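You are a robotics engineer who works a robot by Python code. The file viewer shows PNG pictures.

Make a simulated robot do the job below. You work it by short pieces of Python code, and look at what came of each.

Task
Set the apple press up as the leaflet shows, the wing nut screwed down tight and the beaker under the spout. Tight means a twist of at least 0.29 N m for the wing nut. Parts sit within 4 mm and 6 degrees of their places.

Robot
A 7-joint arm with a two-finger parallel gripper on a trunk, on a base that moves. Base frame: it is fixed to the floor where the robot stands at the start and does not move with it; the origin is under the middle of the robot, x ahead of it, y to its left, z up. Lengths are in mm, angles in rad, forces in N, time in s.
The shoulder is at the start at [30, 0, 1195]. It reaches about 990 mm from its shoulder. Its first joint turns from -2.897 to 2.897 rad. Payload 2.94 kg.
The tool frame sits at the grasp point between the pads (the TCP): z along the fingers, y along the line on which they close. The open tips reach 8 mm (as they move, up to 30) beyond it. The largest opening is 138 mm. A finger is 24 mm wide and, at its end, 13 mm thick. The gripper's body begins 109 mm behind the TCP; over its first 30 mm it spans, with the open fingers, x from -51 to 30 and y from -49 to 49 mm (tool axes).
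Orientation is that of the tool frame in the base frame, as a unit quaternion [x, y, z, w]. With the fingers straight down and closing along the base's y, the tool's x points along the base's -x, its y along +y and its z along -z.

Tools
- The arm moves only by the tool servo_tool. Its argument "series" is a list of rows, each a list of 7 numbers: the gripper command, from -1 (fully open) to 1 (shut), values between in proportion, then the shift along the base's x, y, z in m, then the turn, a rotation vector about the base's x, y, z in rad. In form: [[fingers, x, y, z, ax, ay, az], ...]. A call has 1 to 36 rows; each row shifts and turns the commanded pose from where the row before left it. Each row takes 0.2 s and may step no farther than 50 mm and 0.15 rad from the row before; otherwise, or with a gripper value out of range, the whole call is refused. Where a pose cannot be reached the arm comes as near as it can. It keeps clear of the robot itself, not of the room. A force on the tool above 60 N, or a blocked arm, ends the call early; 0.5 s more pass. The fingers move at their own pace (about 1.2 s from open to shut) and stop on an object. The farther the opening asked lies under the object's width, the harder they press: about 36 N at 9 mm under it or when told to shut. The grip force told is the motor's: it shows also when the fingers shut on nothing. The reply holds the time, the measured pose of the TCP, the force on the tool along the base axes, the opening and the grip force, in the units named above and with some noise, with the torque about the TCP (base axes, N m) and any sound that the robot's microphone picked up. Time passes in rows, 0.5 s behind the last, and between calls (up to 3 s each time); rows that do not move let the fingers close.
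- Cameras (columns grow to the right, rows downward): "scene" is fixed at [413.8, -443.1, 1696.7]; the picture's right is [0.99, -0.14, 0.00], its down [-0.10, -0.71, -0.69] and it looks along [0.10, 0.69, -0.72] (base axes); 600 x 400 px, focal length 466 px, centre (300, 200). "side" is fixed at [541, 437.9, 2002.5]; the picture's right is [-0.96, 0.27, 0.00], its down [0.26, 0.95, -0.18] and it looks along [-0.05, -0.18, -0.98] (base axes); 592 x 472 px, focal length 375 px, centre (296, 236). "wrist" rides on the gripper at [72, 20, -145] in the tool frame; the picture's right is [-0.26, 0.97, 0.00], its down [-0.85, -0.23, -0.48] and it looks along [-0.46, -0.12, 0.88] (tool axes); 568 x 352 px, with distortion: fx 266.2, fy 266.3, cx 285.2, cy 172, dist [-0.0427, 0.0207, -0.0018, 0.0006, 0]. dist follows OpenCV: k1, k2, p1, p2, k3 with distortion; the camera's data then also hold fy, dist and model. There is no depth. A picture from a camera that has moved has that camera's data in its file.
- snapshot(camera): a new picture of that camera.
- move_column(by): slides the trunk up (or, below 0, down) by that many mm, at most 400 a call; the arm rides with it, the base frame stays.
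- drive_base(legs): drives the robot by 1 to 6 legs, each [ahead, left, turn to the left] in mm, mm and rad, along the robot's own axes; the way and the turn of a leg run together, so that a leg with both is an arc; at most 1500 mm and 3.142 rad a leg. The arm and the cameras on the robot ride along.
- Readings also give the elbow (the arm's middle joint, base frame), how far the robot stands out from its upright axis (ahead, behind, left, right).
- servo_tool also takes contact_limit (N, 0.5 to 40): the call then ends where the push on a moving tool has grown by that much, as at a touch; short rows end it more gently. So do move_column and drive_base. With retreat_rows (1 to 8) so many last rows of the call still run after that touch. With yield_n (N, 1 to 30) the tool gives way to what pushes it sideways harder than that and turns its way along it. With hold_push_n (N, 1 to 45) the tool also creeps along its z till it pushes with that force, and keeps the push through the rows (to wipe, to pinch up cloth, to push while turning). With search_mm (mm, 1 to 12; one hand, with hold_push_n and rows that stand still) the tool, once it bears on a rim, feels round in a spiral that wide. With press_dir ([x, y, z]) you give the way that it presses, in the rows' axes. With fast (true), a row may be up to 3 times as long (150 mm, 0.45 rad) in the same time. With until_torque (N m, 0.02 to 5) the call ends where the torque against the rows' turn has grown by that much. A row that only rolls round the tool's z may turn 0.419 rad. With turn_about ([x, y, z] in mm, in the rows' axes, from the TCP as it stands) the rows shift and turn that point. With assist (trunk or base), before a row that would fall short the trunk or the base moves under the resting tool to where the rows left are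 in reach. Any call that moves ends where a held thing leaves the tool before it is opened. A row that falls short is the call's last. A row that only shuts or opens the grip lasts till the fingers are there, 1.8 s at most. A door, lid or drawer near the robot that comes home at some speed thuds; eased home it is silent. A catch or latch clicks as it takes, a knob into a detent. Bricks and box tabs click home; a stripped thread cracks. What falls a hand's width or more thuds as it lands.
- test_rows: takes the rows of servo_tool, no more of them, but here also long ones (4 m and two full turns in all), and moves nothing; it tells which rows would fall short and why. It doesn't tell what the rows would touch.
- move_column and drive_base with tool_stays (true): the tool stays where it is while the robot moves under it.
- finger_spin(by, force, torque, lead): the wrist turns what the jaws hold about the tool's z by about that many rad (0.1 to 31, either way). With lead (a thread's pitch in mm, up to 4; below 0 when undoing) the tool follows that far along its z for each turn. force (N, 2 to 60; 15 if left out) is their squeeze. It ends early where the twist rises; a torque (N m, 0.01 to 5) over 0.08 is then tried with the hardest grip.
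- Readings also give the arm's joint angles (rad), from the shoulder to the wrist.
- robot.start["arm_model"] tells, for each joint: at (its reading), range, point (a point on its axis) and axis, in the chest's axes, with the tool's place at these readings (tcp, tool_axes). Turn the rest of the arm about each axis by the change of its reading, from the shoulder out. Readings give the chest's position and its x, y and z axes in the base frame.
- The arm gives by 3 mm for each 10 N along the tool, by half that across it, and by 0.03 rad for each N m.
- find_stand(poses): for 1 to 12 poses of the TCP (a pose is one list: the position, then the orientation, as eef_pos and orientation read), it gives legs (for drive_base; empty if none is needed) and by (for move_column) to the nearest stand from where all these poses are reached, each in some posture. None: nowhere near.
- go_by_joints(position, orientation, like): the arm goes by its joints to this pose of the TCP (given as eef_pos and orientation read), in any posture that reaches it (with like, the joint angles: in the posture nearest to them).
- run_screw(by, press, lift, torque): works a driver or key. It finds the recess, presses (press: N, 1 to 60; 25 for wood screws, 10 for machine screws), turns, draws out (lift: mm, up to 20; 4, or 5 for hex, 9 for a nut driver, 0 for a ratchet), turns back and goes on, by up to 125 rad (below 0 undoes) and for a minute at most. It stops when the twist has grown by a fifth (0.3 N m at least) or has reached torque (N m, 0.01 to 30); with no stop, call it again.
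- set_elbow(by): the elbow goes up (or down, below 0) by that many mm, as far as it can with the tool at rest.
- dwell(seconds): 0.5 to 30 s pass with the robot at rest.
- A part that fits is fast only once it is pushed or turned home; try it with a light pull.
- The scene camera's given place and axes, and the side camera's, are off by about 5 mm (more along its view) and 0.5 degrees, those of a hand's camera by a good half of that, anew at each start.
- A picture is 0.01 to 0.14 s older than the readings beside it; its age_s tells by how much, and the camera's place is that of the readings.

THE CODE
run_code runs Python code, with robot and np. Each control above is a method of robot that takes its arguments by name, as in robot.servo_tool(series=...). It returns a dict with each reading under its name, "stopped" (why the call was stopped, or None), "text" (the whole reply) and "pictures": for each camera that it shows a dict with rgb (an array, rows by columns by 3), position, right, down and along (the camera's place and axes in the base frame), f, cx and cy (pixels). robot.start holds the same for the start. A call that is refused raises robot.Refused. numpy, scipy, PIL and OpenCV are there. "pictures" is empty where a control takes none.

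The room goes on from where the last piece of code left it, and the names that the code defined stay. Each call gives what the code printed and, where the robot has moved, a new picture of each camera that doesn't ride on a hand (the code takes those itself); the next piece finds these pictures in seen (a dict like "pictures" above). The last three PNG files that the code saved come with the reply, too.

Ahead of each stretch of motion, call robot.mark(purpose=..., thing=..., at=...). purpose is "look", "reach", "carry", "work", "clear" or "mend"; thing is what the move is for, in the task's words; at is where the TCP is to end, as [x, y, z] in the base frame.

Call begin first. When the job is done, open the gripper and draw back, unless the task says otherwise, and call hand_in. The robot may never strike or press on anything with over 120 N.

Request:
begin()

```text
The code runs in /workdir/runs/start0.
time: 0.0
eef_pos: [90.0, 341.3, 1240.8]
orientation: [0.0, 1.0, 0.0, 0.0]
force: [0.1, -0.8, 0.4]
moment: [-0.02, 0.03, 0.02]
opening: 138.1
gripper_force: 0.2
joint angles: [-1.375, -0.099, 0.021, 1.894, 0.002, 1.347, 1.395]
elbow: [25.2, -1.4, 1553.8]
trunk travel left (down, up): [-416.0, 38.0]
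robot x, y, heading: [2.5, -2.0, 0.001]
stands out: [283.0, 283.0, 435.0, 283.0]
chest position: [-0.4, -0.5, 1194.8]
chest axes: [[1.0, 0.0, 0.0], [0.0, 1.0, 0.0], [0.0, 0.0, 1.0]]
at 0 s; pictures: scene, side
```

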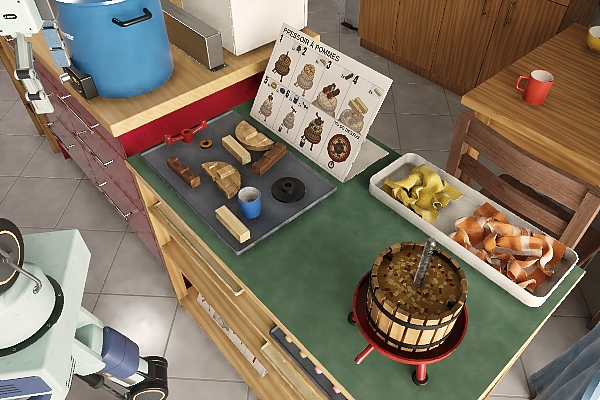

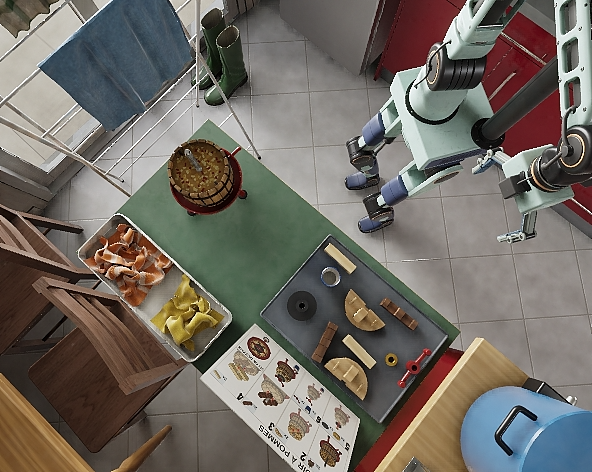

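```python
from PIL import Image
import cv2, os
print(robot.start.keys())
print(robot.start['arm_model'])
for k,v in robot.start['pictures'].items():
    print(k,{a:b for a,b in v.items() if a!='rgb'})
def crop(im,box,s,name):
    I=Image.fromarray(im).crop(box)
    I=I.resize((int(I.width*s),int(I.height*s)),Image.LANCZOS); I.save(name)
sc=robot.start['pictures']['scene']; sd=robot.start['pictures']['side']
crop(sc['rgb'],(240,15,410,195),6,'a.png')
crop(sd['rgb'],(190,315,370,472),6,'b.png')
w=robot.snapshot(camera='wrist'); print(w.keys(), {a:b for a,b in w['pictures']['wrist'].items() if a!='rgb'})
Image.fromarray(w['pictures']['wrist']['rgb']).save('c.png')
```

```text
dict_keys(['stopped', 'text', 'time', 'eef_pos', 'orientation', 'force', 'moment', 'opening', 'gripper_force', 'joint angles', 'elbow', 'trunk travel left (down, up)', 'robot x, y, heading', 'stands out', 'chest position', 'chest axes', 'pictures', 'arm_model'])
{'at': [-1.37445, -0.09931, 0.02007, 1.89333, 0.00192, 1.34687, 1.39417], 'range': [[-2.86234, 2.86234], [-1.46608, 2.05949], [-2.56563, 2.56563], [0.03491, 2.56563], [-2.86234, 2.86234], [-2.00713, 2.00713], [-3.00197, 3.00197]], 'point': [[30.0, 0.0, -140.0], [30.0, 0.0, 0.0], [27.9, -10.5, 107.5], [29.0, -1.5, 361.6], [49.5, 113.5, 370.2], [90.3, 342.0, 317.4], [90.3, 342.0, 247.4]], 'axis': [[0.0, 0.0, -1.0], [-0.9808, 0.195, 0.0], [-0.0193, -0.0971, 0.9951], [-0.9845, 0.1753, -0.002], [0.1714, 0.96, -0.2216], [-0.9844, 0.1758, -0.0001], [0.0002, 0.0006, -1.0]], 'slides': [False, False, False, False, False, False, False], 'tcp': [90.3, 342.2, 45.4], 'tool_axes': [[-1.0, 0.0, -0.0002], [0.0, 1.0, 0.0006], [0.0002, 0.0006, -1.0]]}
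scene {'position': array([ 413.8, -443.1, 1696.7]), 'right': array([ 0.9897, -0.143 ,  0.    ]), 'down': array([-0.1029, -0.7121, -0.6945]), 'along': array([ 0.0993,  0.6873, -0.7195]), 'f': 465.6, 'cx': 300.0, 'cy': 200.0, 'age_s': 0.114}
wrist {'position': array([  18. ,  360.8, 1386.1]), 'right': array([2.607e-01, 9.655e-01, 7.000e-04]), 'down': array([ 0.8488, -0.2295,  0.4764]), 'along': array([ 0.46  , -0.1236, -0.8792]), 'f': 266.2, 'cx': 285.2, 'cy': 172.0, 'fy': 266.3, 'dist': array([-0.0427,  0.0207, -0.0018,  0.0006,  0.    ]), 'model': 'radial', 'age_s': 0.028}
side {'position': array([ 541. ,  437.9, 2002.5]), 'right': array([-0.9639,  0.2663,  0.    ]), 'down': array([ 0.2617,  0.9473, -0.1848]), 'along': array([-0.0492, -0.1781, -0.9828]), 'f': 374.7, 'cx': 296.0, 'cy': 236.0, 'age_s': 0.063}
dict_keys(['stopped', 'text', 'taken', 'pictures']) {'position': array([  18. ,  360.8, 1386.1]), 'right': array([2.607e-01, 9.655e-01, 7.000e-04]), 'down': array([ 0.8488, -0.2295,  0.4764]), 'along': array([ 0.46  , -0.1236, -0.8792]), 'f': 266.2, 'cx': 285.2, 'cy': 172.0, 'fy': 266.3, 'dist': array([-0.0427,  0.0207, -0.0018,  0.0006,  0.    ]), 'model': 'radial', 'age_s': 0.028}
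at 0 s; pictures: a.png, b.png, c.png
```

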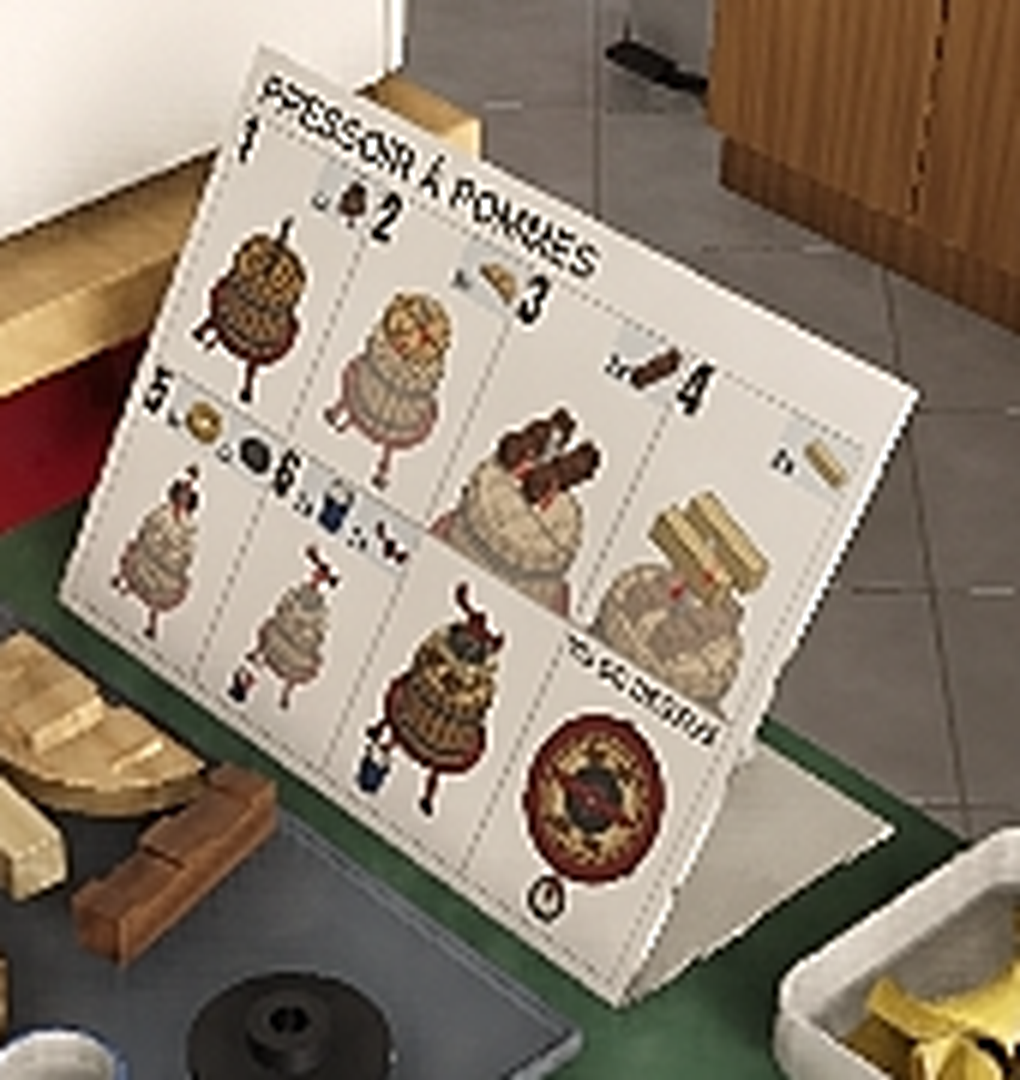

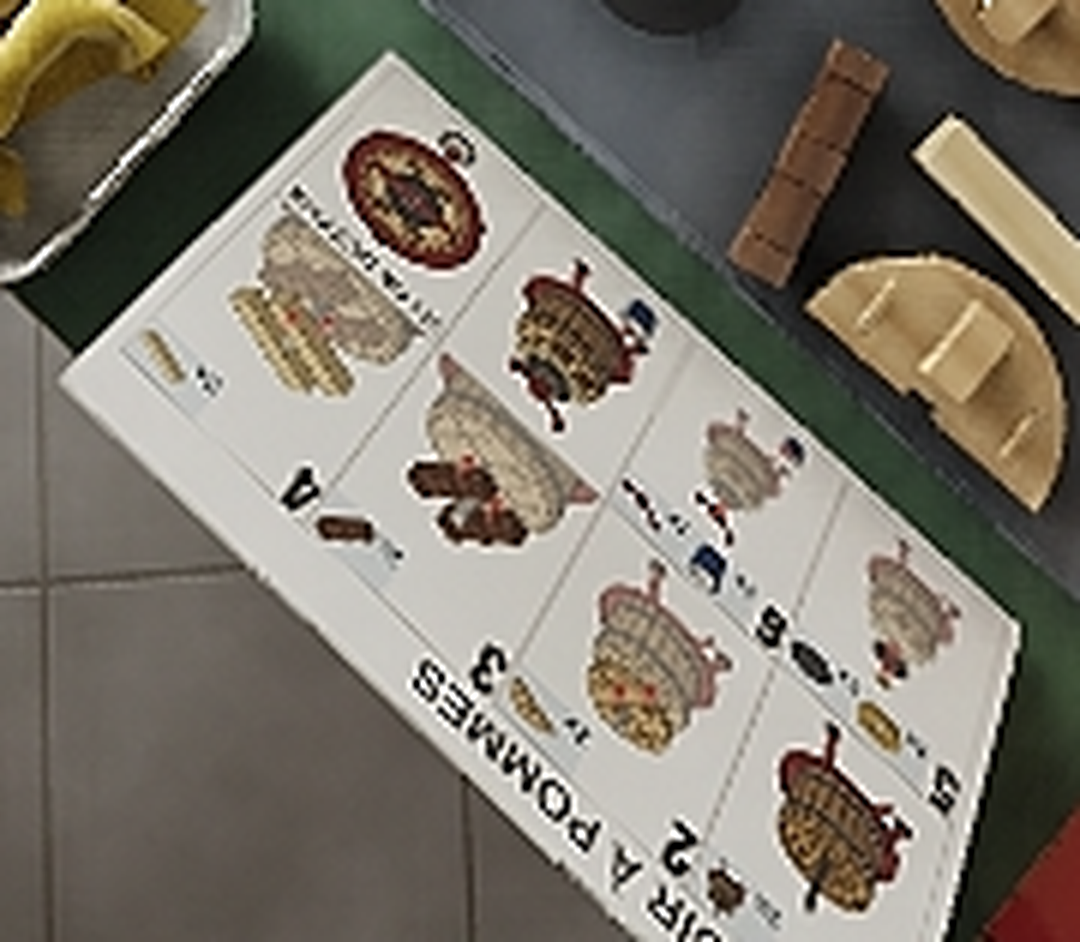

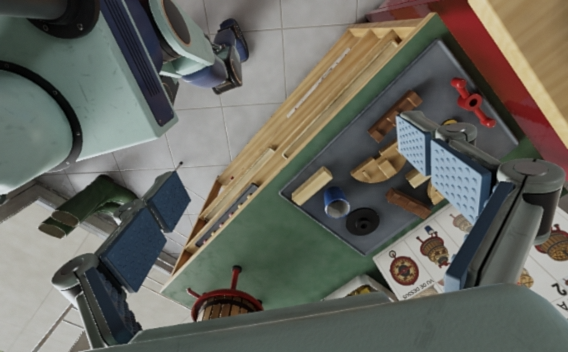

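```python
def avg(cam,n=6):
    ps=[robot.snapshot(camera=cam)['pictures'][cam] for i in range(n)]
    p=dict(ps[0]); p['rgb']=np.clip(np.mean([q['rgb'].astype(float) for q in ps],0)+.5,0,255).astype(np.uint8); return p
sc=avg('scene'); sd=avg('side'); w0=avg('wrist')
crop(sc['rgb'],(130,100,350,260),6,'a.png')
crop(sd['rgb'],(255,230,455,430),6,'b.png')
crop(sc['rgb'],(335,225,485,395),7,'c.png')
```

```text
at 0 s; pictures: a.png, b.png, c.png
```

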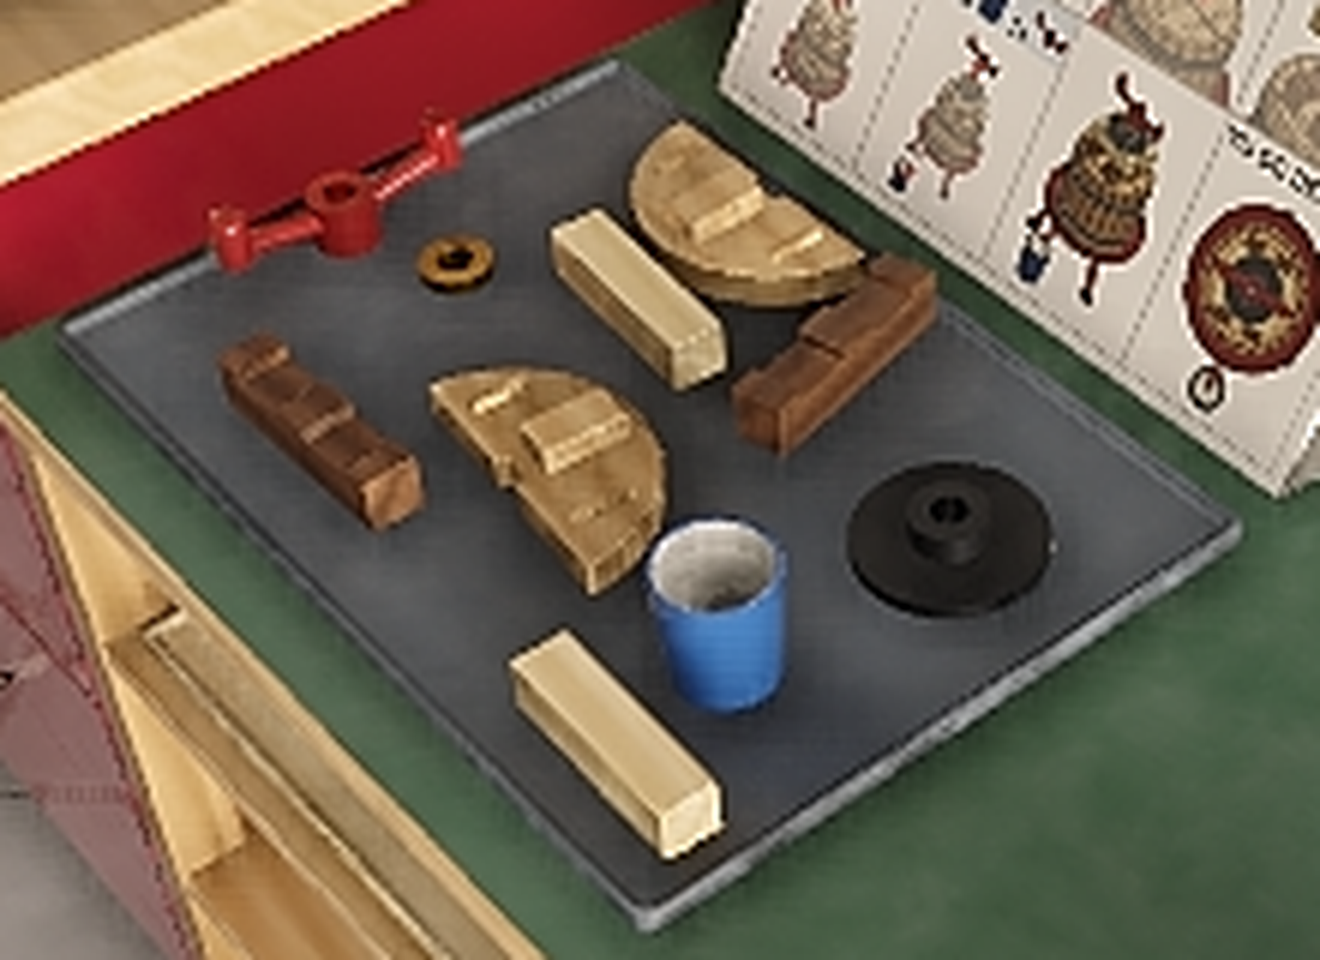

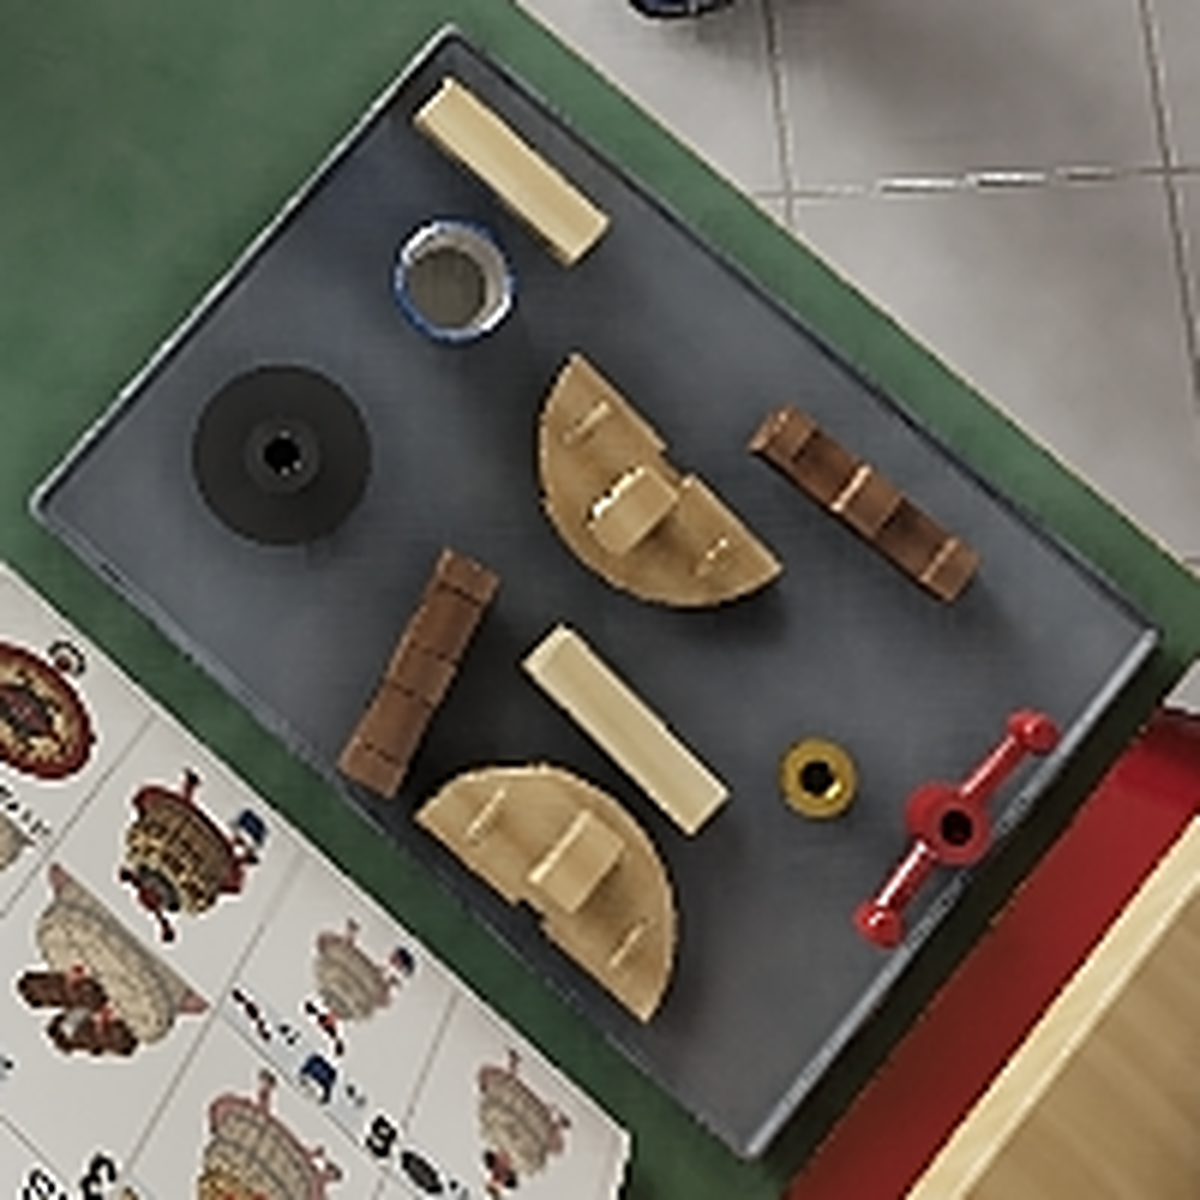

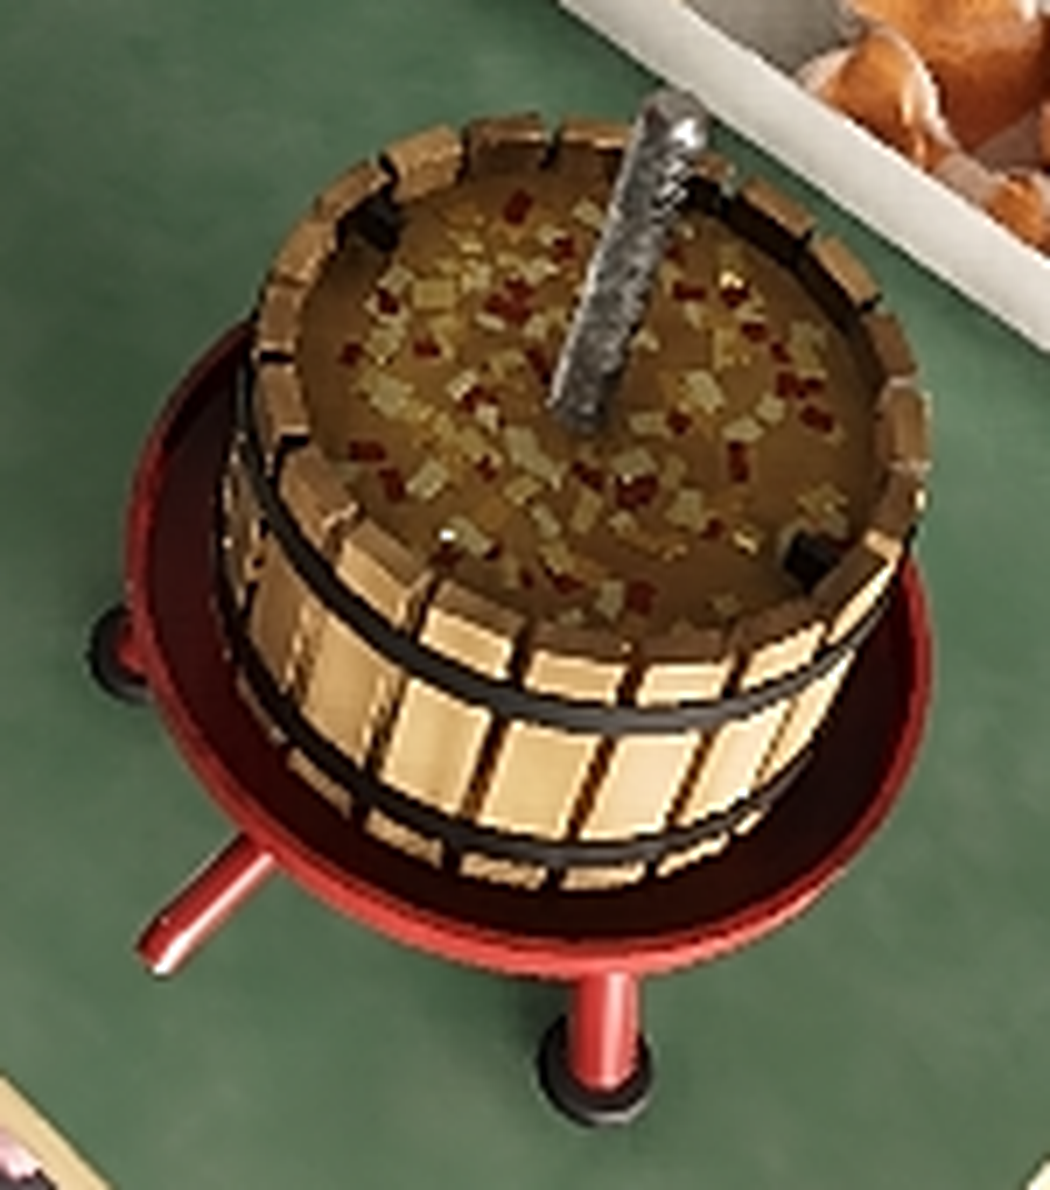

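```python
crop(sd['rgb'],(155,125,260,225),10,'a.png')
def ray(p,uv):
    x=(uv[0]-p['cx'])/p['f']; y=(uv[1]-p['cy'])/p.get('fy',p['f'])
    if 'dist' in p:
        K=np.array([[p['f'],0,p['cx']],[0,p['fy'],p['cy']],[0,0,1]])
        x,y=cv2.undistortPoints(np.array([[uv]],float),K,np.array(p['dist'],float))[0,0]
    d=np.array(p['along'])+x*np.array(p['right'])+y*np.array(p['down']); return np.array(p['position'],float),d/np.linalg.norm(d)
def onz(p,uv,z):
    o,d=ray(p,uv); return o+d*(z-o[2])/d[2]
def tri(*obs):
    A=np.zeros((3,3));b=np.zeros(3);R=[]
    for p,uv in obs:
        o,d=ray(p,uv);M=np.eye(3)-np.outer(d,d);A+=M;b+=M@o;R.append((o,M))
    X=np.linalg.solve(A,b); return X,[float(np.linalg.norm(M@(X-o))) for o,M in R]
def proj(p,X):
    X=np.atleast_2d(np.array(X,float))-p['position']
    z=X@p['along']; x=X@p['right']/z; y=X@p['down']/z
    if 'dist' in p:
        k1,k2,p1,p2,k3=p['dist']; r2=x*x+y*y; c=1+k1*r2+k2*r2**2+k3*r2**3
        x,y=x*c+2*p1*x*y+p2*(r2+2*x*x), y*c+p1*(r2+2*y*y)+2*p2*x*y
    return np.stack([p['cx']+p['f']*x,p['cy']+p.get('fy',p['f'])*y],-1)
np.set_printoptions(precision=3,suppress=True,linewidth=150)
A=lambda x,y:(130+x/6,100+y/6)
B=lambda x,y:(255+x/6,230+y/6)
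for n,a,b in [('tray1',(645,920),(450,28)),('tray2',(1240,525),(30,505)),('tray3',(58,330),(1160,635)),('tray4',(615,62),(748,1158)),
 ('platehole',(945,510),(283,455)),('washer',(456,259),(818,778)),('nut',(339,190),(956,827)),('beaker',(717,565),(455,282)),
 ('L1a',(512,662),(608,222)),('L1b',(566,631),(572,265)),('L1c',(718,786),(415,120)),('L1d',(660,820),(450,78)),
 ('H1a',(432,382),(782,570)),('H1b',(588,565),(577,353)),('H2a',(678,120),(648,1022)),('H2b',(865,255),(415,818))]:
    print(n,*tri((sc,A(*a)),(sd,B(*b))))
A2=lambda x,y:(240+x/6,15+y/6)
src=np.float32([A2(260,45),A2(918,392),A2(618,1005),A2(58,598)])-.5
H=cv2.getPerspectiveTransform(src,np.float32([[0,0],[1500,0],[1500,1060],[0,1060]]))
Image.fromarray(cv2.warpPerspective(sc['rgb'],H,(1500,1060),flags=cv2.INTER_CUBIC)).save('b.png')
```

```text
tray1 [368.906 247.622 812.263] [5.314918322205481, 5.314918322205523]
tray2 [647.836 431.995 813.963] [7.267097886369785, 7.267097886369748]
tray3 [105.398 649.274 809.763] [6.054001963132812, 6.054001963132766]
tray4 [384.863 830.992 812.115] [7.916227422768678, 7.916227422768769]
platehole [515.2   442.023 831.635] [7.101890640419555, 7.101890640419299]
washer [298.206 668.324 816.711] [6.305554663815735, 6.3055546638158395]
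nut [243.748 704.54  837.585] [6.304834778918987, 6.304834778919057]
beaker [411.322 382.343 871.264] [5.415392115193087, 5.4153921151931055]
L1a [322.105 371.816 836.741] [5.3643041583646545, 5.364304158364574]
L1b [345.619 388.194 834.914] [6.1108307653165355, 6.110830765316664]
L1c [403.179 293.61  834.667] [5.794574065723742, 5.7945740657236415]
L1d [379.317 277.302 836.863] [5.911661896543602, 5.911661896543752]
H1a [287.395 564.616 827.94 ] [5.417075166375864, 5.417075166375906]
H1b [355.688 432.161 829.282] [5.922935363719127, 5.922935363719314]
H2a [415.33 753.69 826.94] [7.66698371866424, 7.666983718664246]
H2b [499.385 631.315 826.313] [7.25159787875713, 7.251597878757168]
at 0 s; pictures: a.png, b.png
```

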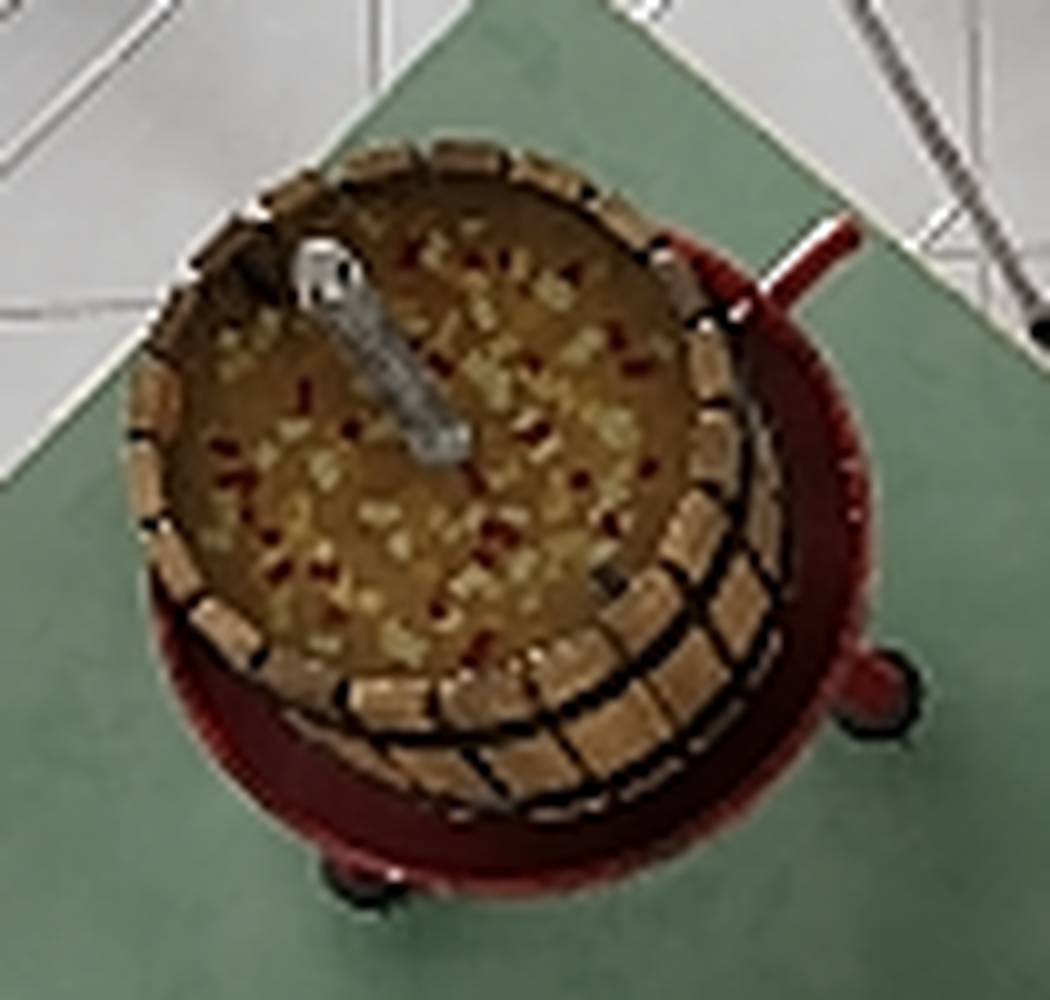

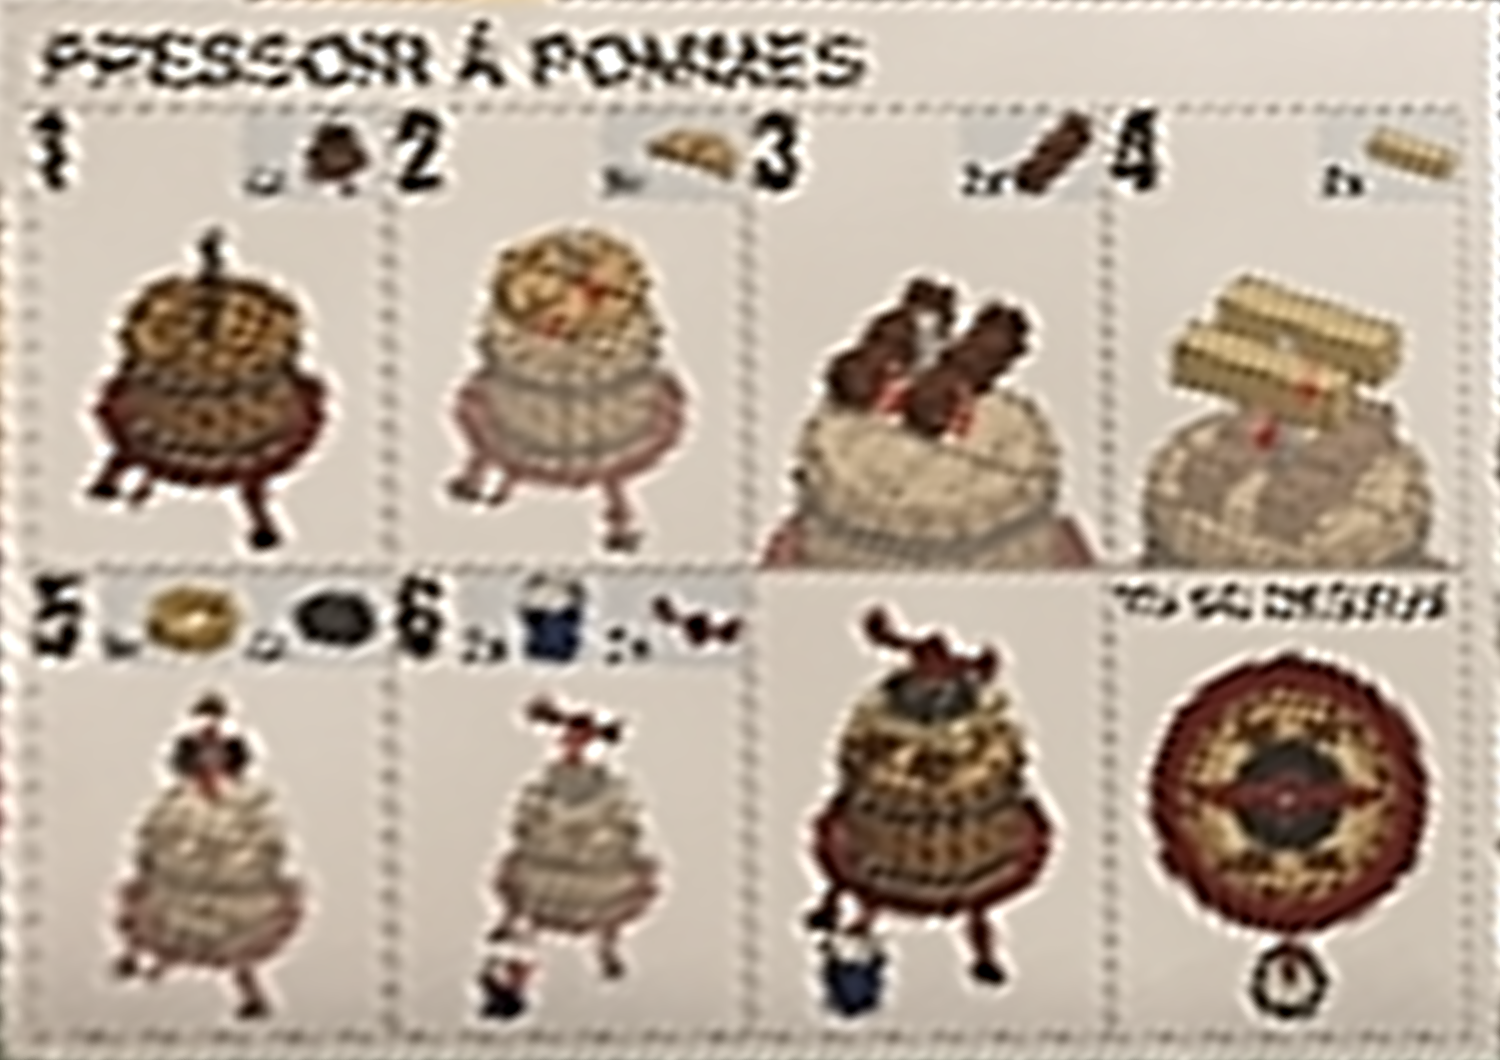

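```python
C=lambda x,y:(335+x/7,225+y/7)
D=lambda x,y:(155+x/10,125+y/10)
for n,a,b in [('top',(675,115),(325,268)),('rodbase',(578,415),(445,443)),('spout',(152,955),(850,228)),('key1',(372,215),(607,580)),('key2',(815,555),(258,272)),('foot1',(135,655),(875,695))]:
    print(n,*tri((sc,C(*a)),(sd,D(*b))))
crop(w0['rgb'],(150,20,550,340),3.5,'a.png')
crop(sd['rgb'],(0,0,592,472),2.2,'b.png')
crop(sc['rgb'],(0,0,600,400),2.2,'c.png')
```

```text
top [ 697.767   -4.307 1109.157] [5.705909991815011, 5.7059099918152025]
rodbase [698.049  -4.477 986.297] [6.131015256561245, 6.131015256560914]
spout [575.173 -85.821 884.106] [5.5172313148934515, 5.5172313148934835]
key1 [ 659.153   53.994 1002.321] [7.774094215582672, 7.774094215582495]
key2 [ 735.858  -61.375 1002.054] [5.647659777869678, 5.647659777869762]
foot1 [607.727  41.015 808.467] [7.122581674456391, 7.122581674456201]
at 0 s; pictures: a.png, b.png, c.png
```

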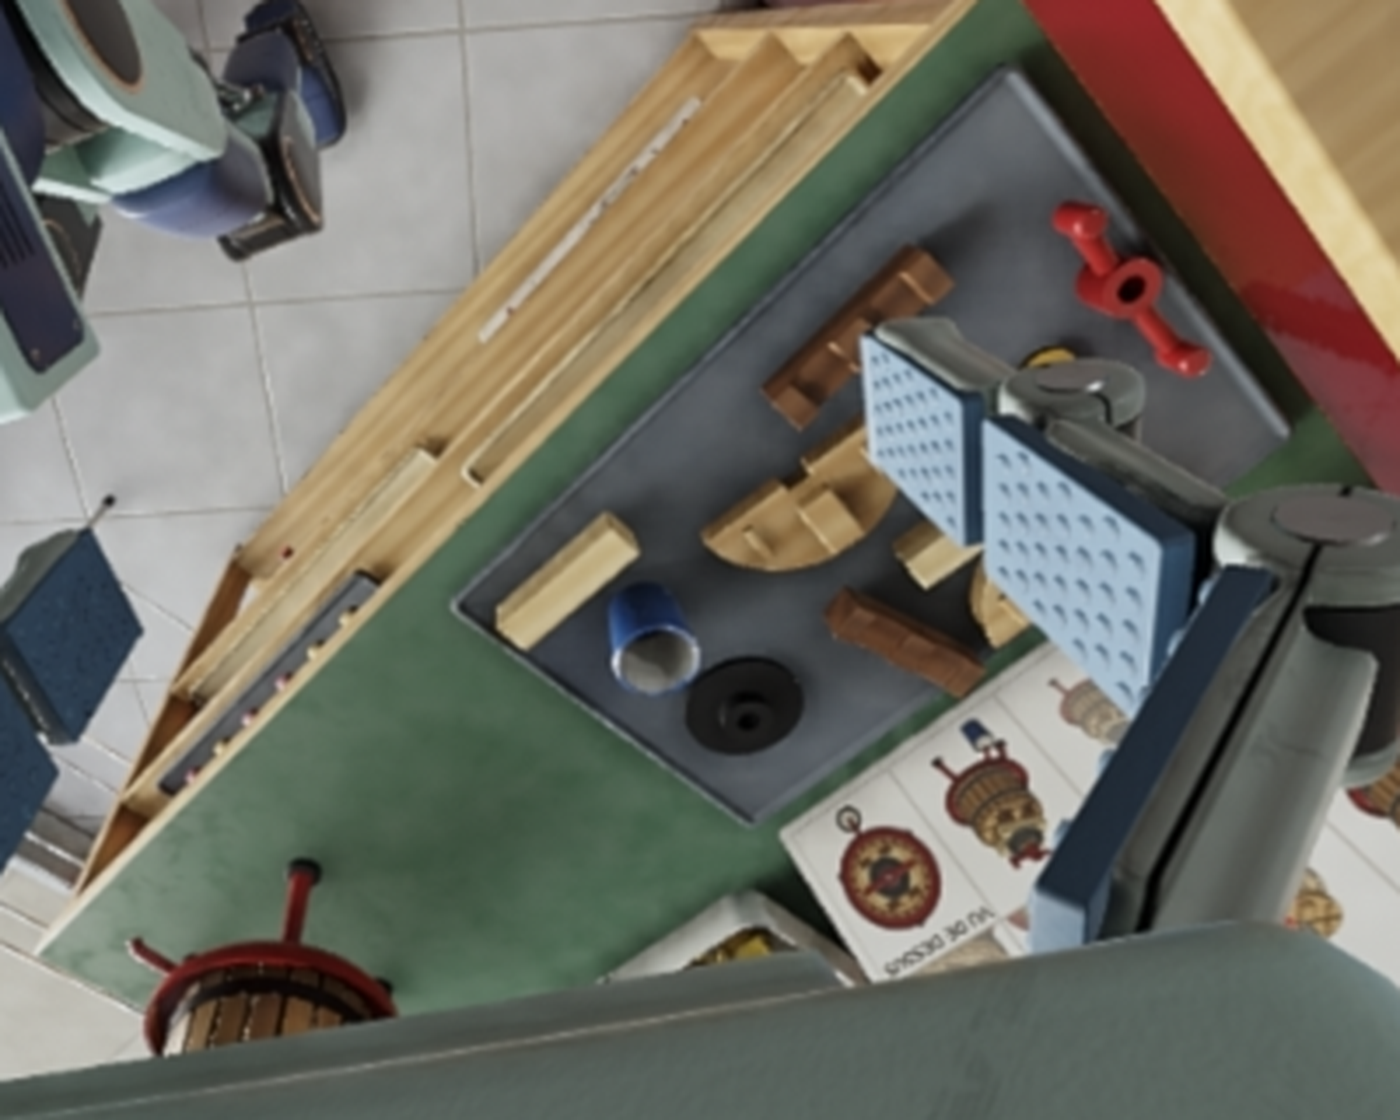

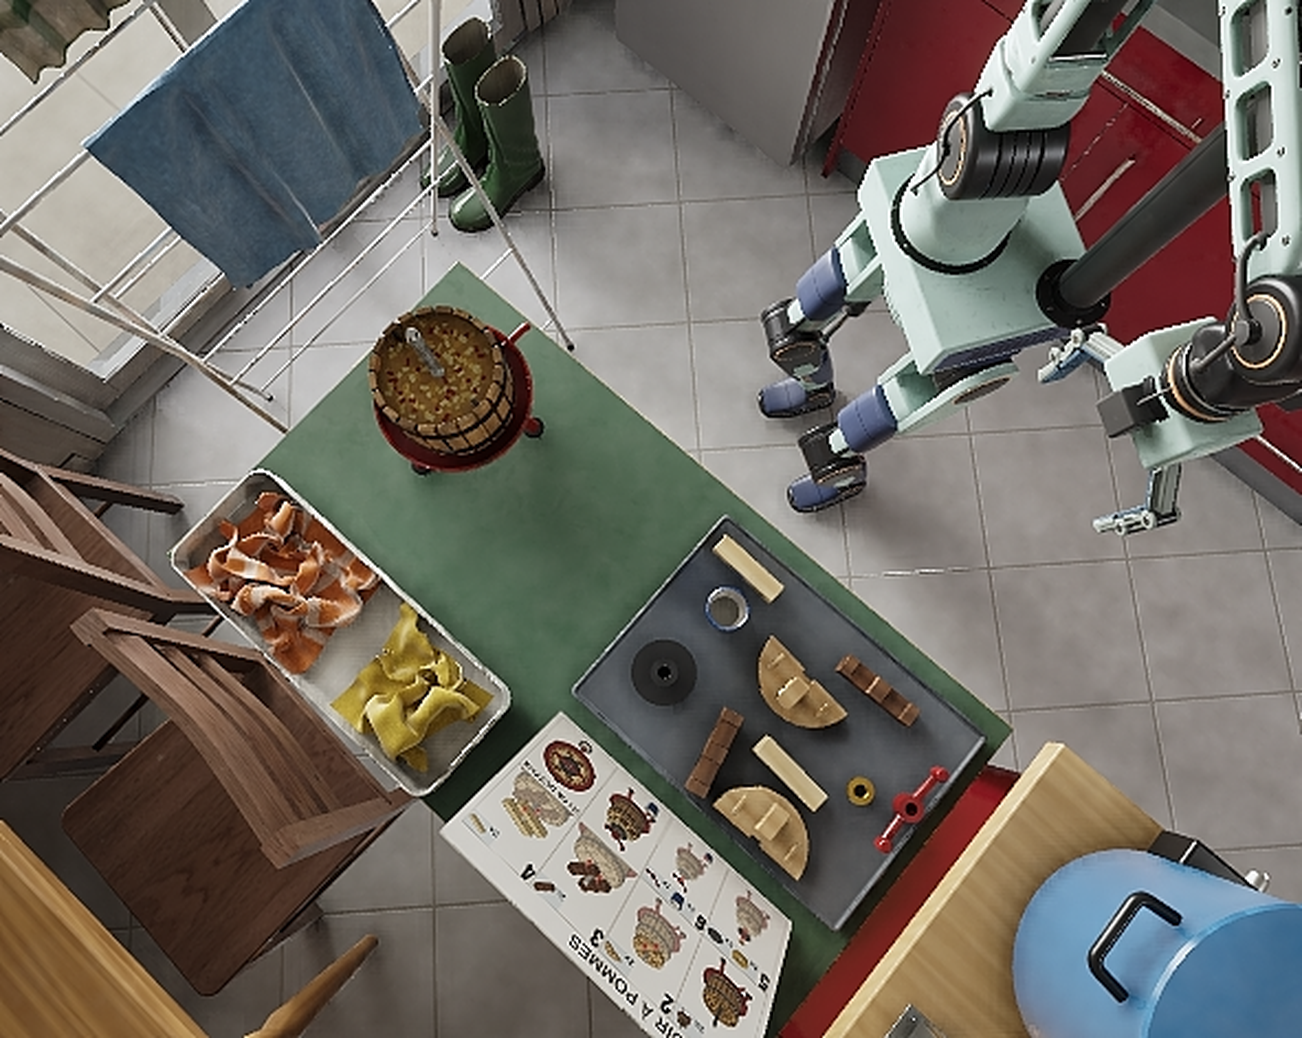

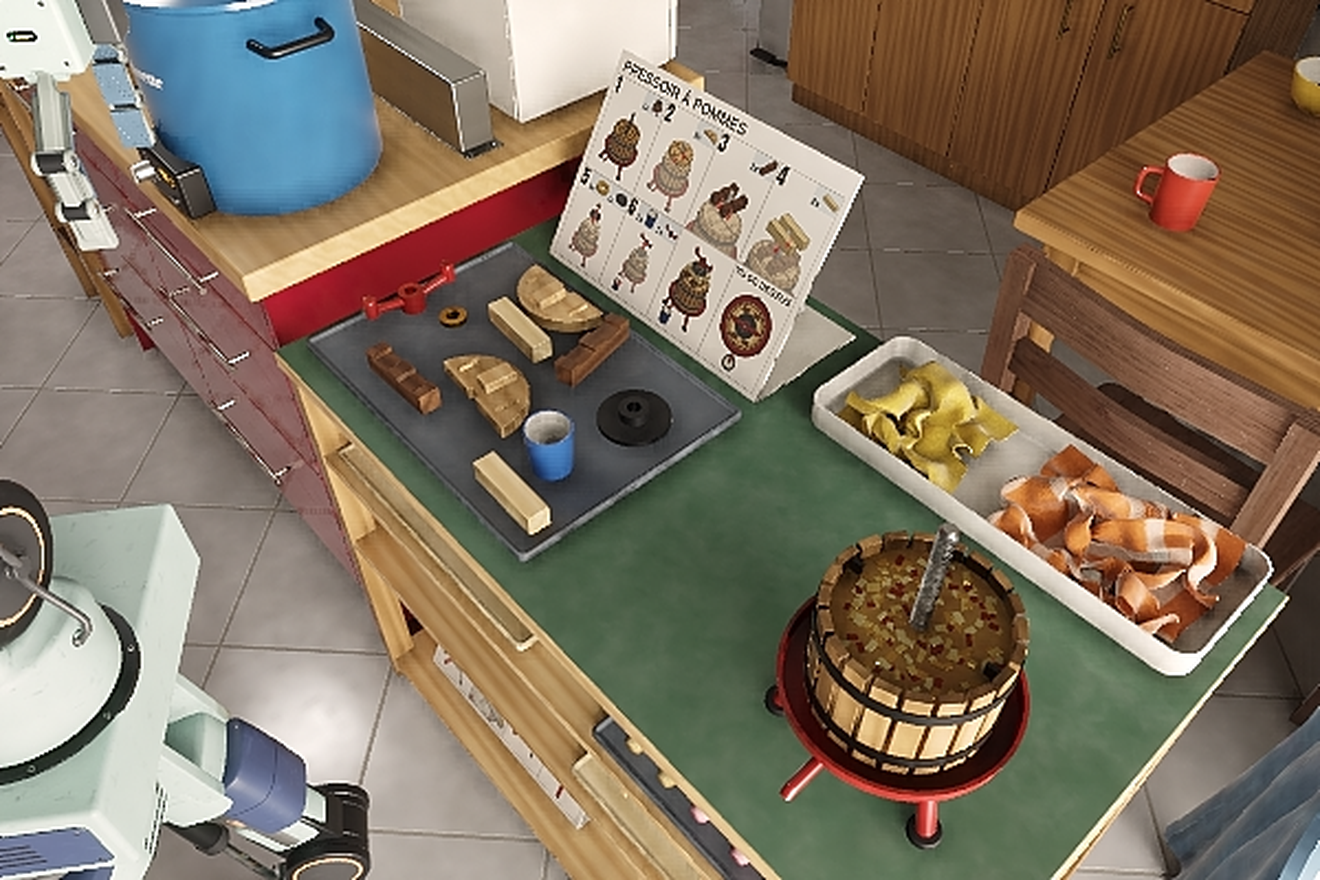

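```python
from scipy.spatial.transform import Rotation as Rot
from scipy.optimize import least_squares
sc['name']='scene'; sd['name']='side'; w0['name']='wrist'
CAL={'scene':np.zeros(6),'side':np.zeros(6),'wrist':np.zeros(6)}
def cor(p,cal=None):
    c=(cal or CAL)[p['name']]
    M=np.stack([p['right'],p['down'],p['along']],1); U,_,Vt=np.linalg.svd(M); M=U@Vt
    q=dict(p); q['position']=p['position']+M@c[:3]; M=M@Rot.from_rotvec(c[3:]*np.pi/180).as_matrix()
    q['right'],q['down'],q['along']=M.T; return q
W0=lambda x,y:(150+x/3.5,20+y/3.5)
OBS={
'tray1':[(sc,A(645,918)),(sd,B(450,28)),(w0,W0(453,606))],
'tray2':[(sc,A(1240,522)),(sd,B(30,505)),(w0,W0(750,824))],
'tray3':[(sc,A(58,328)),(sd,B(1160,635)),(w0,W0(1010,66))],
'tray4':[(sc,A(615,60)),(sd,B(748,1158))],
'plate':[(sc,A(945,510)),(sd,B(283,455)),(w0,W0(746,720))],
'washer':[(sc,A(456,259)),(sd,B(818,778))],
'nut':[(sc,A(339,190)),(sd,B(956,827)),(w0,W0(1133,288))],
'beaker':[(sc,A(717,565)),(sd,B(455,282)),(w0,W0(656,659))],
'H1a':[(sc,A(432,382)),(sd,B(782,570))],
'H1b':[(sc,A(588,565)),(sd,B(577,353)),(w0,W0(704,541))],
'H2a':[(sc,A(678,120)),(sd,B(648,1022))],
'H2b':[(sc,A(865,255)),(sd,B(415,818))],
'top':[(sc,C(675,115)),(sd,D(325,268))],
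'spout':[(sc,C(152,955)),(sd,D(850,228)),(w0,W0(133,945))],
'foot1':[(sc,C(135,655)),(sd,D(875,695)),(w0,W0(304,872))],
'leafBR':[(sc,A2(618,1005)),(sd,(190+390/6,315+50/6)),(w0,W0(780,832))],
}
def bundle(verbose=True):
    names=list(OBS); X0=[tri(*[(cor(p),uv) for p,uv in OBS[n]])[0] for n in names]
    x0=np.concatenate([CAL['scene'],CAL['side'],CAL['wrist']]+X0)
    pri=np.array([4,4,7,.4,.4,.4]*2+[2.2,2.2,3.5,.25,.25,.25])
    def f(x):
        cal={'scene':x[:6],'side':x[6:12],'wrist':x[12:18]}; r=[x[:18]/pri]
        for i,n in enumerate(names):
            X=x[18+3*i:21+3*i]
            for p,uv in OBS[n]:
                s=0.5 if p['name']!='wrist' else np.hypot(0.6,0.4*266/np.linalg.norm(X-p['position']))
                r.append((proj(cor(p,cal),X)[0]-uv)/s)
        return np.concatenate(r)
    s=least_squares(f,x0,loss='soft_l1',f_scale=2); x=s.x
    CAL.update({'scene':x[:6],'side':x[6:12],'wrist':x[12:18]})
    sd_=np.sqrt(np.diag(np.linalg.inv(s.jac.T@s.jac)))
    P={n:x[18+3*i:21+3*i] for i,n in enumerate(names)}
    if verbose:
        print(CAL, 'wrist sd',sd_[12:18])
        for i,n in enumerate(names): print(n,P[n].round(1),sd_[18+3*i:21+3*i].round(1),[round(float(np.linalg.norm(proj(cor(p),P[n])[0]-uv)),1) for p,uv in OBS[n]])
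    return P
P=bundle()
def quat(psi): return (Rot.from_euler('z',psi,degrees=True)*Rot.from_quat([0,1,0,0])).as_quat()
poses=[[350,515,850,*quat(27)],[430,675,850,*quat(34)],[727,15,1030,*quat(33)],[698,-4,1170,*quat(33)],[244,704,840,*quat(33)],[570,-88,870,*quat(33)]]
print(robot.find_stand(poses=poses)['text'])
```

```text
{'scene': array([ 2.691, -1.061, -2.251,  0.004,  0.327, -0.158]), 'side': array([ 1.044,  0.254,  5.286, -0.054,  0.095, -0.231]), 'wrist': array([-0.156, -0.336, -0.8  ,  0.061, -0.045,  0.209])} wrist sd [2.084 2.145 3.074 0.221 0.219 0.208]
tray1 [372.5 249.1 812.3] [3.7 3.3 6. ] [0.1, 0.2, 0.1]
tray2 [650.6 432.7 815.4] [5.  3.9 6.6] [0.2, 0.1, 0.4]
tray3 [110.8 646.5 814.2] [3.5 5.  8. ] [0.1, 0.3, 0.3]
tray4 [388.3 827.9 816.9] [4.5 6.2 8.4] [0.2, 0.2]
plate [518.2 441.5 833.3] [4.4 3.7 6.3] [0.2, 0.4, 0.5]
washer [301.8 666.9 819. ] [4.  5.  7.7] [0.1, 0.1]
nut [247.6 703.3 840.5] [3.7 5.1 7.4] [0.2, 0.2, 0.4]
beaker [414.5 382.7 871.5] [3.8 3.4 5.8] [0.3, 0.2, 0.3]
H1a [291.1 564.  829.5] [3.8 4.4 7.2] [0.3, 0.3]
H1b [358.6 433.  828.5] [3.8 3.6 6.4] [0.3, 0.2, 0.4]
H2a [418.5 751.9 829.6] [4.4 5.5 7.9] [0.2, 0.2]
H2b [502.3 630.6 828.2] [4.6 4.7 7.3] [0.1, 0.1]
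top [ 701.1   -2.5 1107.6] [4.2 3.7 4. ] [0.0, 0.0]
spout [579.2 -84.3 881. ] [4.3 4.  5.5] [0.2, 0.1, 0.5]
foot1 [611.2  42.6 806.3] [4.6 3.8 6.1] [0.3, 0.3, 0.2]
leafBR [673.5 456.  808.4] [5.2 4.  6.7] [0.1, 0.2, 0.3]
legs: [[75.0, 75.0, 0.0], [0.0, 0.0, 0.524]]
by: 0.0
at 0 s; pictures: scene, side
```

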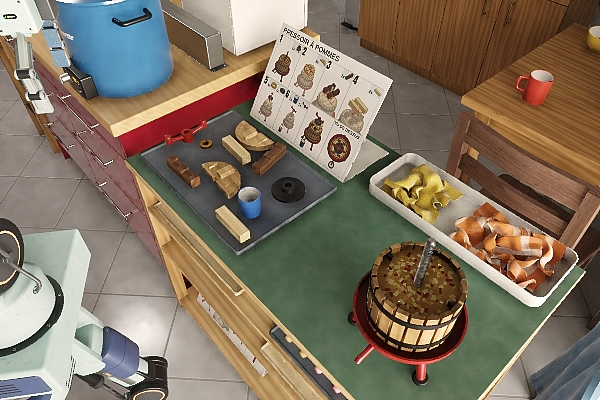

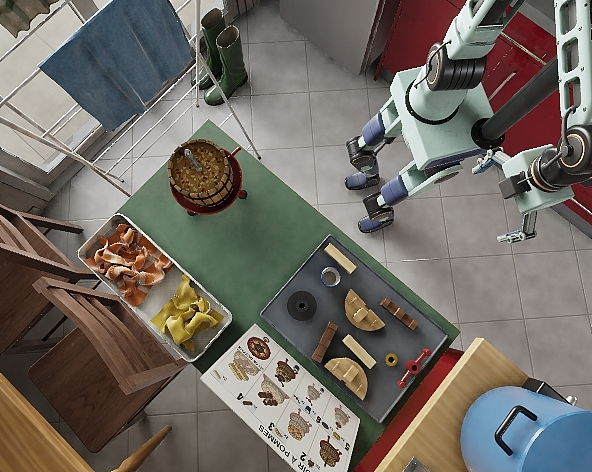

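```python
p0=np.array(robot.start['eef_pos'])
for ps in poses:
    d=(np.array(ps[:3])-p0)/1000
    r=robot.test_rows(series=[[-1,*d,0,0,0.57]]); print(ps[:3],r['text'])
    print('   ',robot.find_stand(poses=[ps])['text'].replace('\n',' '))
S=lambda x,y:(x/2.2,y/2.2)
sdc=cor(sd); scc=cor(sc)
for n,uv in [('c1',S(458,262)),('c2',S(1012,730))]:
    X=onz(sdc,uv,806); print(n,X, X[:2]@[np.cos(np.radians(33.3)),np.sin(np.radians(33.3))])
print('counter',tri((scc,S(243,274)),(sdc,S(1060,744))))
print('leaf top',tri((scc,S(863,176)),(sdc,S(440,831))))
```

```text
[350, 515, 850] would fall short: row 1 (row 1: the arm would meet the robot's body; short by 442.0 mm and 0.506 rad; another posture of the arm reaches the last pose; with assist the robot looks for a place from which the rows are in reach)
    legs: [[0.0, 75.0, 0.0]] by: 0.0
[430, 675, 850] would fall short: row 1 (row 1: the arm would meet the robot's body; short by 581.0 mm and 0.541 rad; no clear posture reaches the last pose from here; it does with the base 141.0 mm ahead and 141.0 to the left; with assist the robot looks for a place from which the rows are in reach)
    legs: [[-75.0, 300.0, 0.0]] by: 0.0
[727, 15, 1030] every row is in reach
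    legs: [[150.0, -75.0, 0.0]] by: 0.0
[698, -4, 1170] every row is in reach
    legs: [[150.0, -75.0, 0.0]] by: 0.0
[244, 704, 840] would fall short: row 1 (row 1: the arm would meet the robot's body; short by 527.0 mm and 0.541 rad; no clear posture reaches the last pose from here; it does with the base 71.0 mm ahead and 71.0 to the left; it does with the tool turned by [0.506, -0.105, 0.0] rad about the base axes; with assist the robot looks for a place from which the rows are in reach)
    legs: [[-75.0, 225.0, 0.0]] by: 0.0
[570, -88, 870] every row is in reach
    legs: [] by: 0.0
c1 [ 662.15  -249.771  806.   ] 416.3002015581068
c2 [ 68.682 646.791 806.   ] 412.50792454465426
counter (array([ 57.23 , 659.786, 916.905]), [2.114755849370176, 2.114755849370338])
leaf top (array([ 798.601,  538.62 , 1069.224]), [0.43477076264704706, 0.4347707626472135])
at 0 s; pictures: scene, side
```

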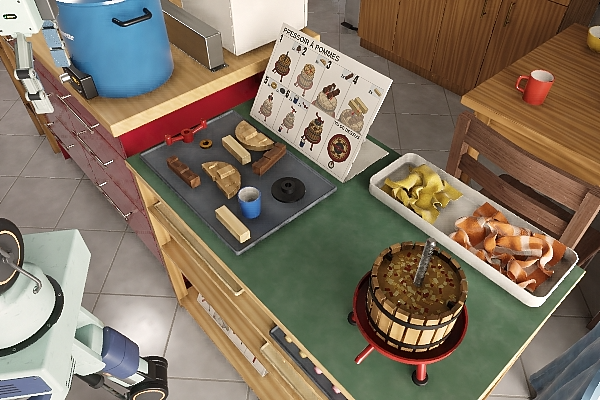

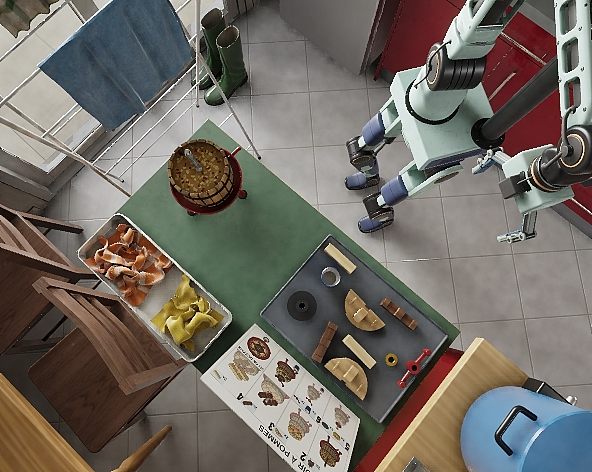

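```python
U=np.array([np.cos(np.radians(33.3)),np.sin(np.radians(33.3)),0]); V=np.array([-U[1],U[0],0]); Z=np.array([0,0,1.])
wc=cor(w0)
for n,a,b in [('handleR',S(520,650),W0(465,470)),('handleL',S(338,452),W0(850,72)),('floor corner',S(398,668),W0(692,32))]:
    X,e=tri((scc,a),(wc,b)); print(n,X,e,X@U,X@V)
print('foot',onz(sdc,S(788,500),30),onz(sdc,S(758,405),30))
print('knee',tri((sdc,S(803,470)),(scc,S(368,815))))
print('mast',onz(sdc,S(1072,288),1050))
```

```text
handleR [354.082 260.837 615.576] [1.931003211212155, 1.9310032112123605] 439.1495316688407 23.610830023952524
handleL [113.263 622.914 625.566] [2.5750647375408233, 2.5750647375408966] 436.659975836535 458.4517901926806
floor corner [ 91.239 636.818  24.685] [0.8826761308339997, 0.8826761308340522] 425.8859481061698 482.1645795883523
foot [104.065 125.259  30.   ] [ 105.551 -125.944   30.   ]
knee (array([150.795, 145.764, 465.259]), [4.7021736292279135, 4.702173629227925])
mast [ -86.908  123.137 1050.   ]
at 0 s; pictures: none, as the robot has not moved
```

```python
robot.mark(purpose='reach',thing='first half board of the apple press (stand at the table)',at=[-38,410,1240])
r=robot.drive_base(legs=[[92,53,0.58]]); print(r['text'])
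```

```text
time: 3.1
eef_pos: [-39.3, 409.6, 1241.8]
orientation: [-0.285, 0.959, 0.0, 0.0]
force: [0.2, 0.0, 0.8]
moment: [0.01, 0.0, 0.01]
opening: 138.1
gripper_force: 0.0
joint angles: [-1.672, -0.103, -0.253, 1.894, -0.026, 1.347, 1.426]
elbow: [107.9, 95.0, 1556.1]
trunk travel left (down, up): [-416.0, 38.0]
robot x, y, heading: [72.6, 75.2, 0.573]
stands out: [283.0, 283.0, 435.0, 283.0]
chest position: [72.1, 75.3, 1194.9]
chest axes: [[0.838, 0.5456, 0.0002], [-0.5456, 0.838, 0.0002], [0.0, -0.0002, 1.0]]
at 3 s; pictures: scene, side
```

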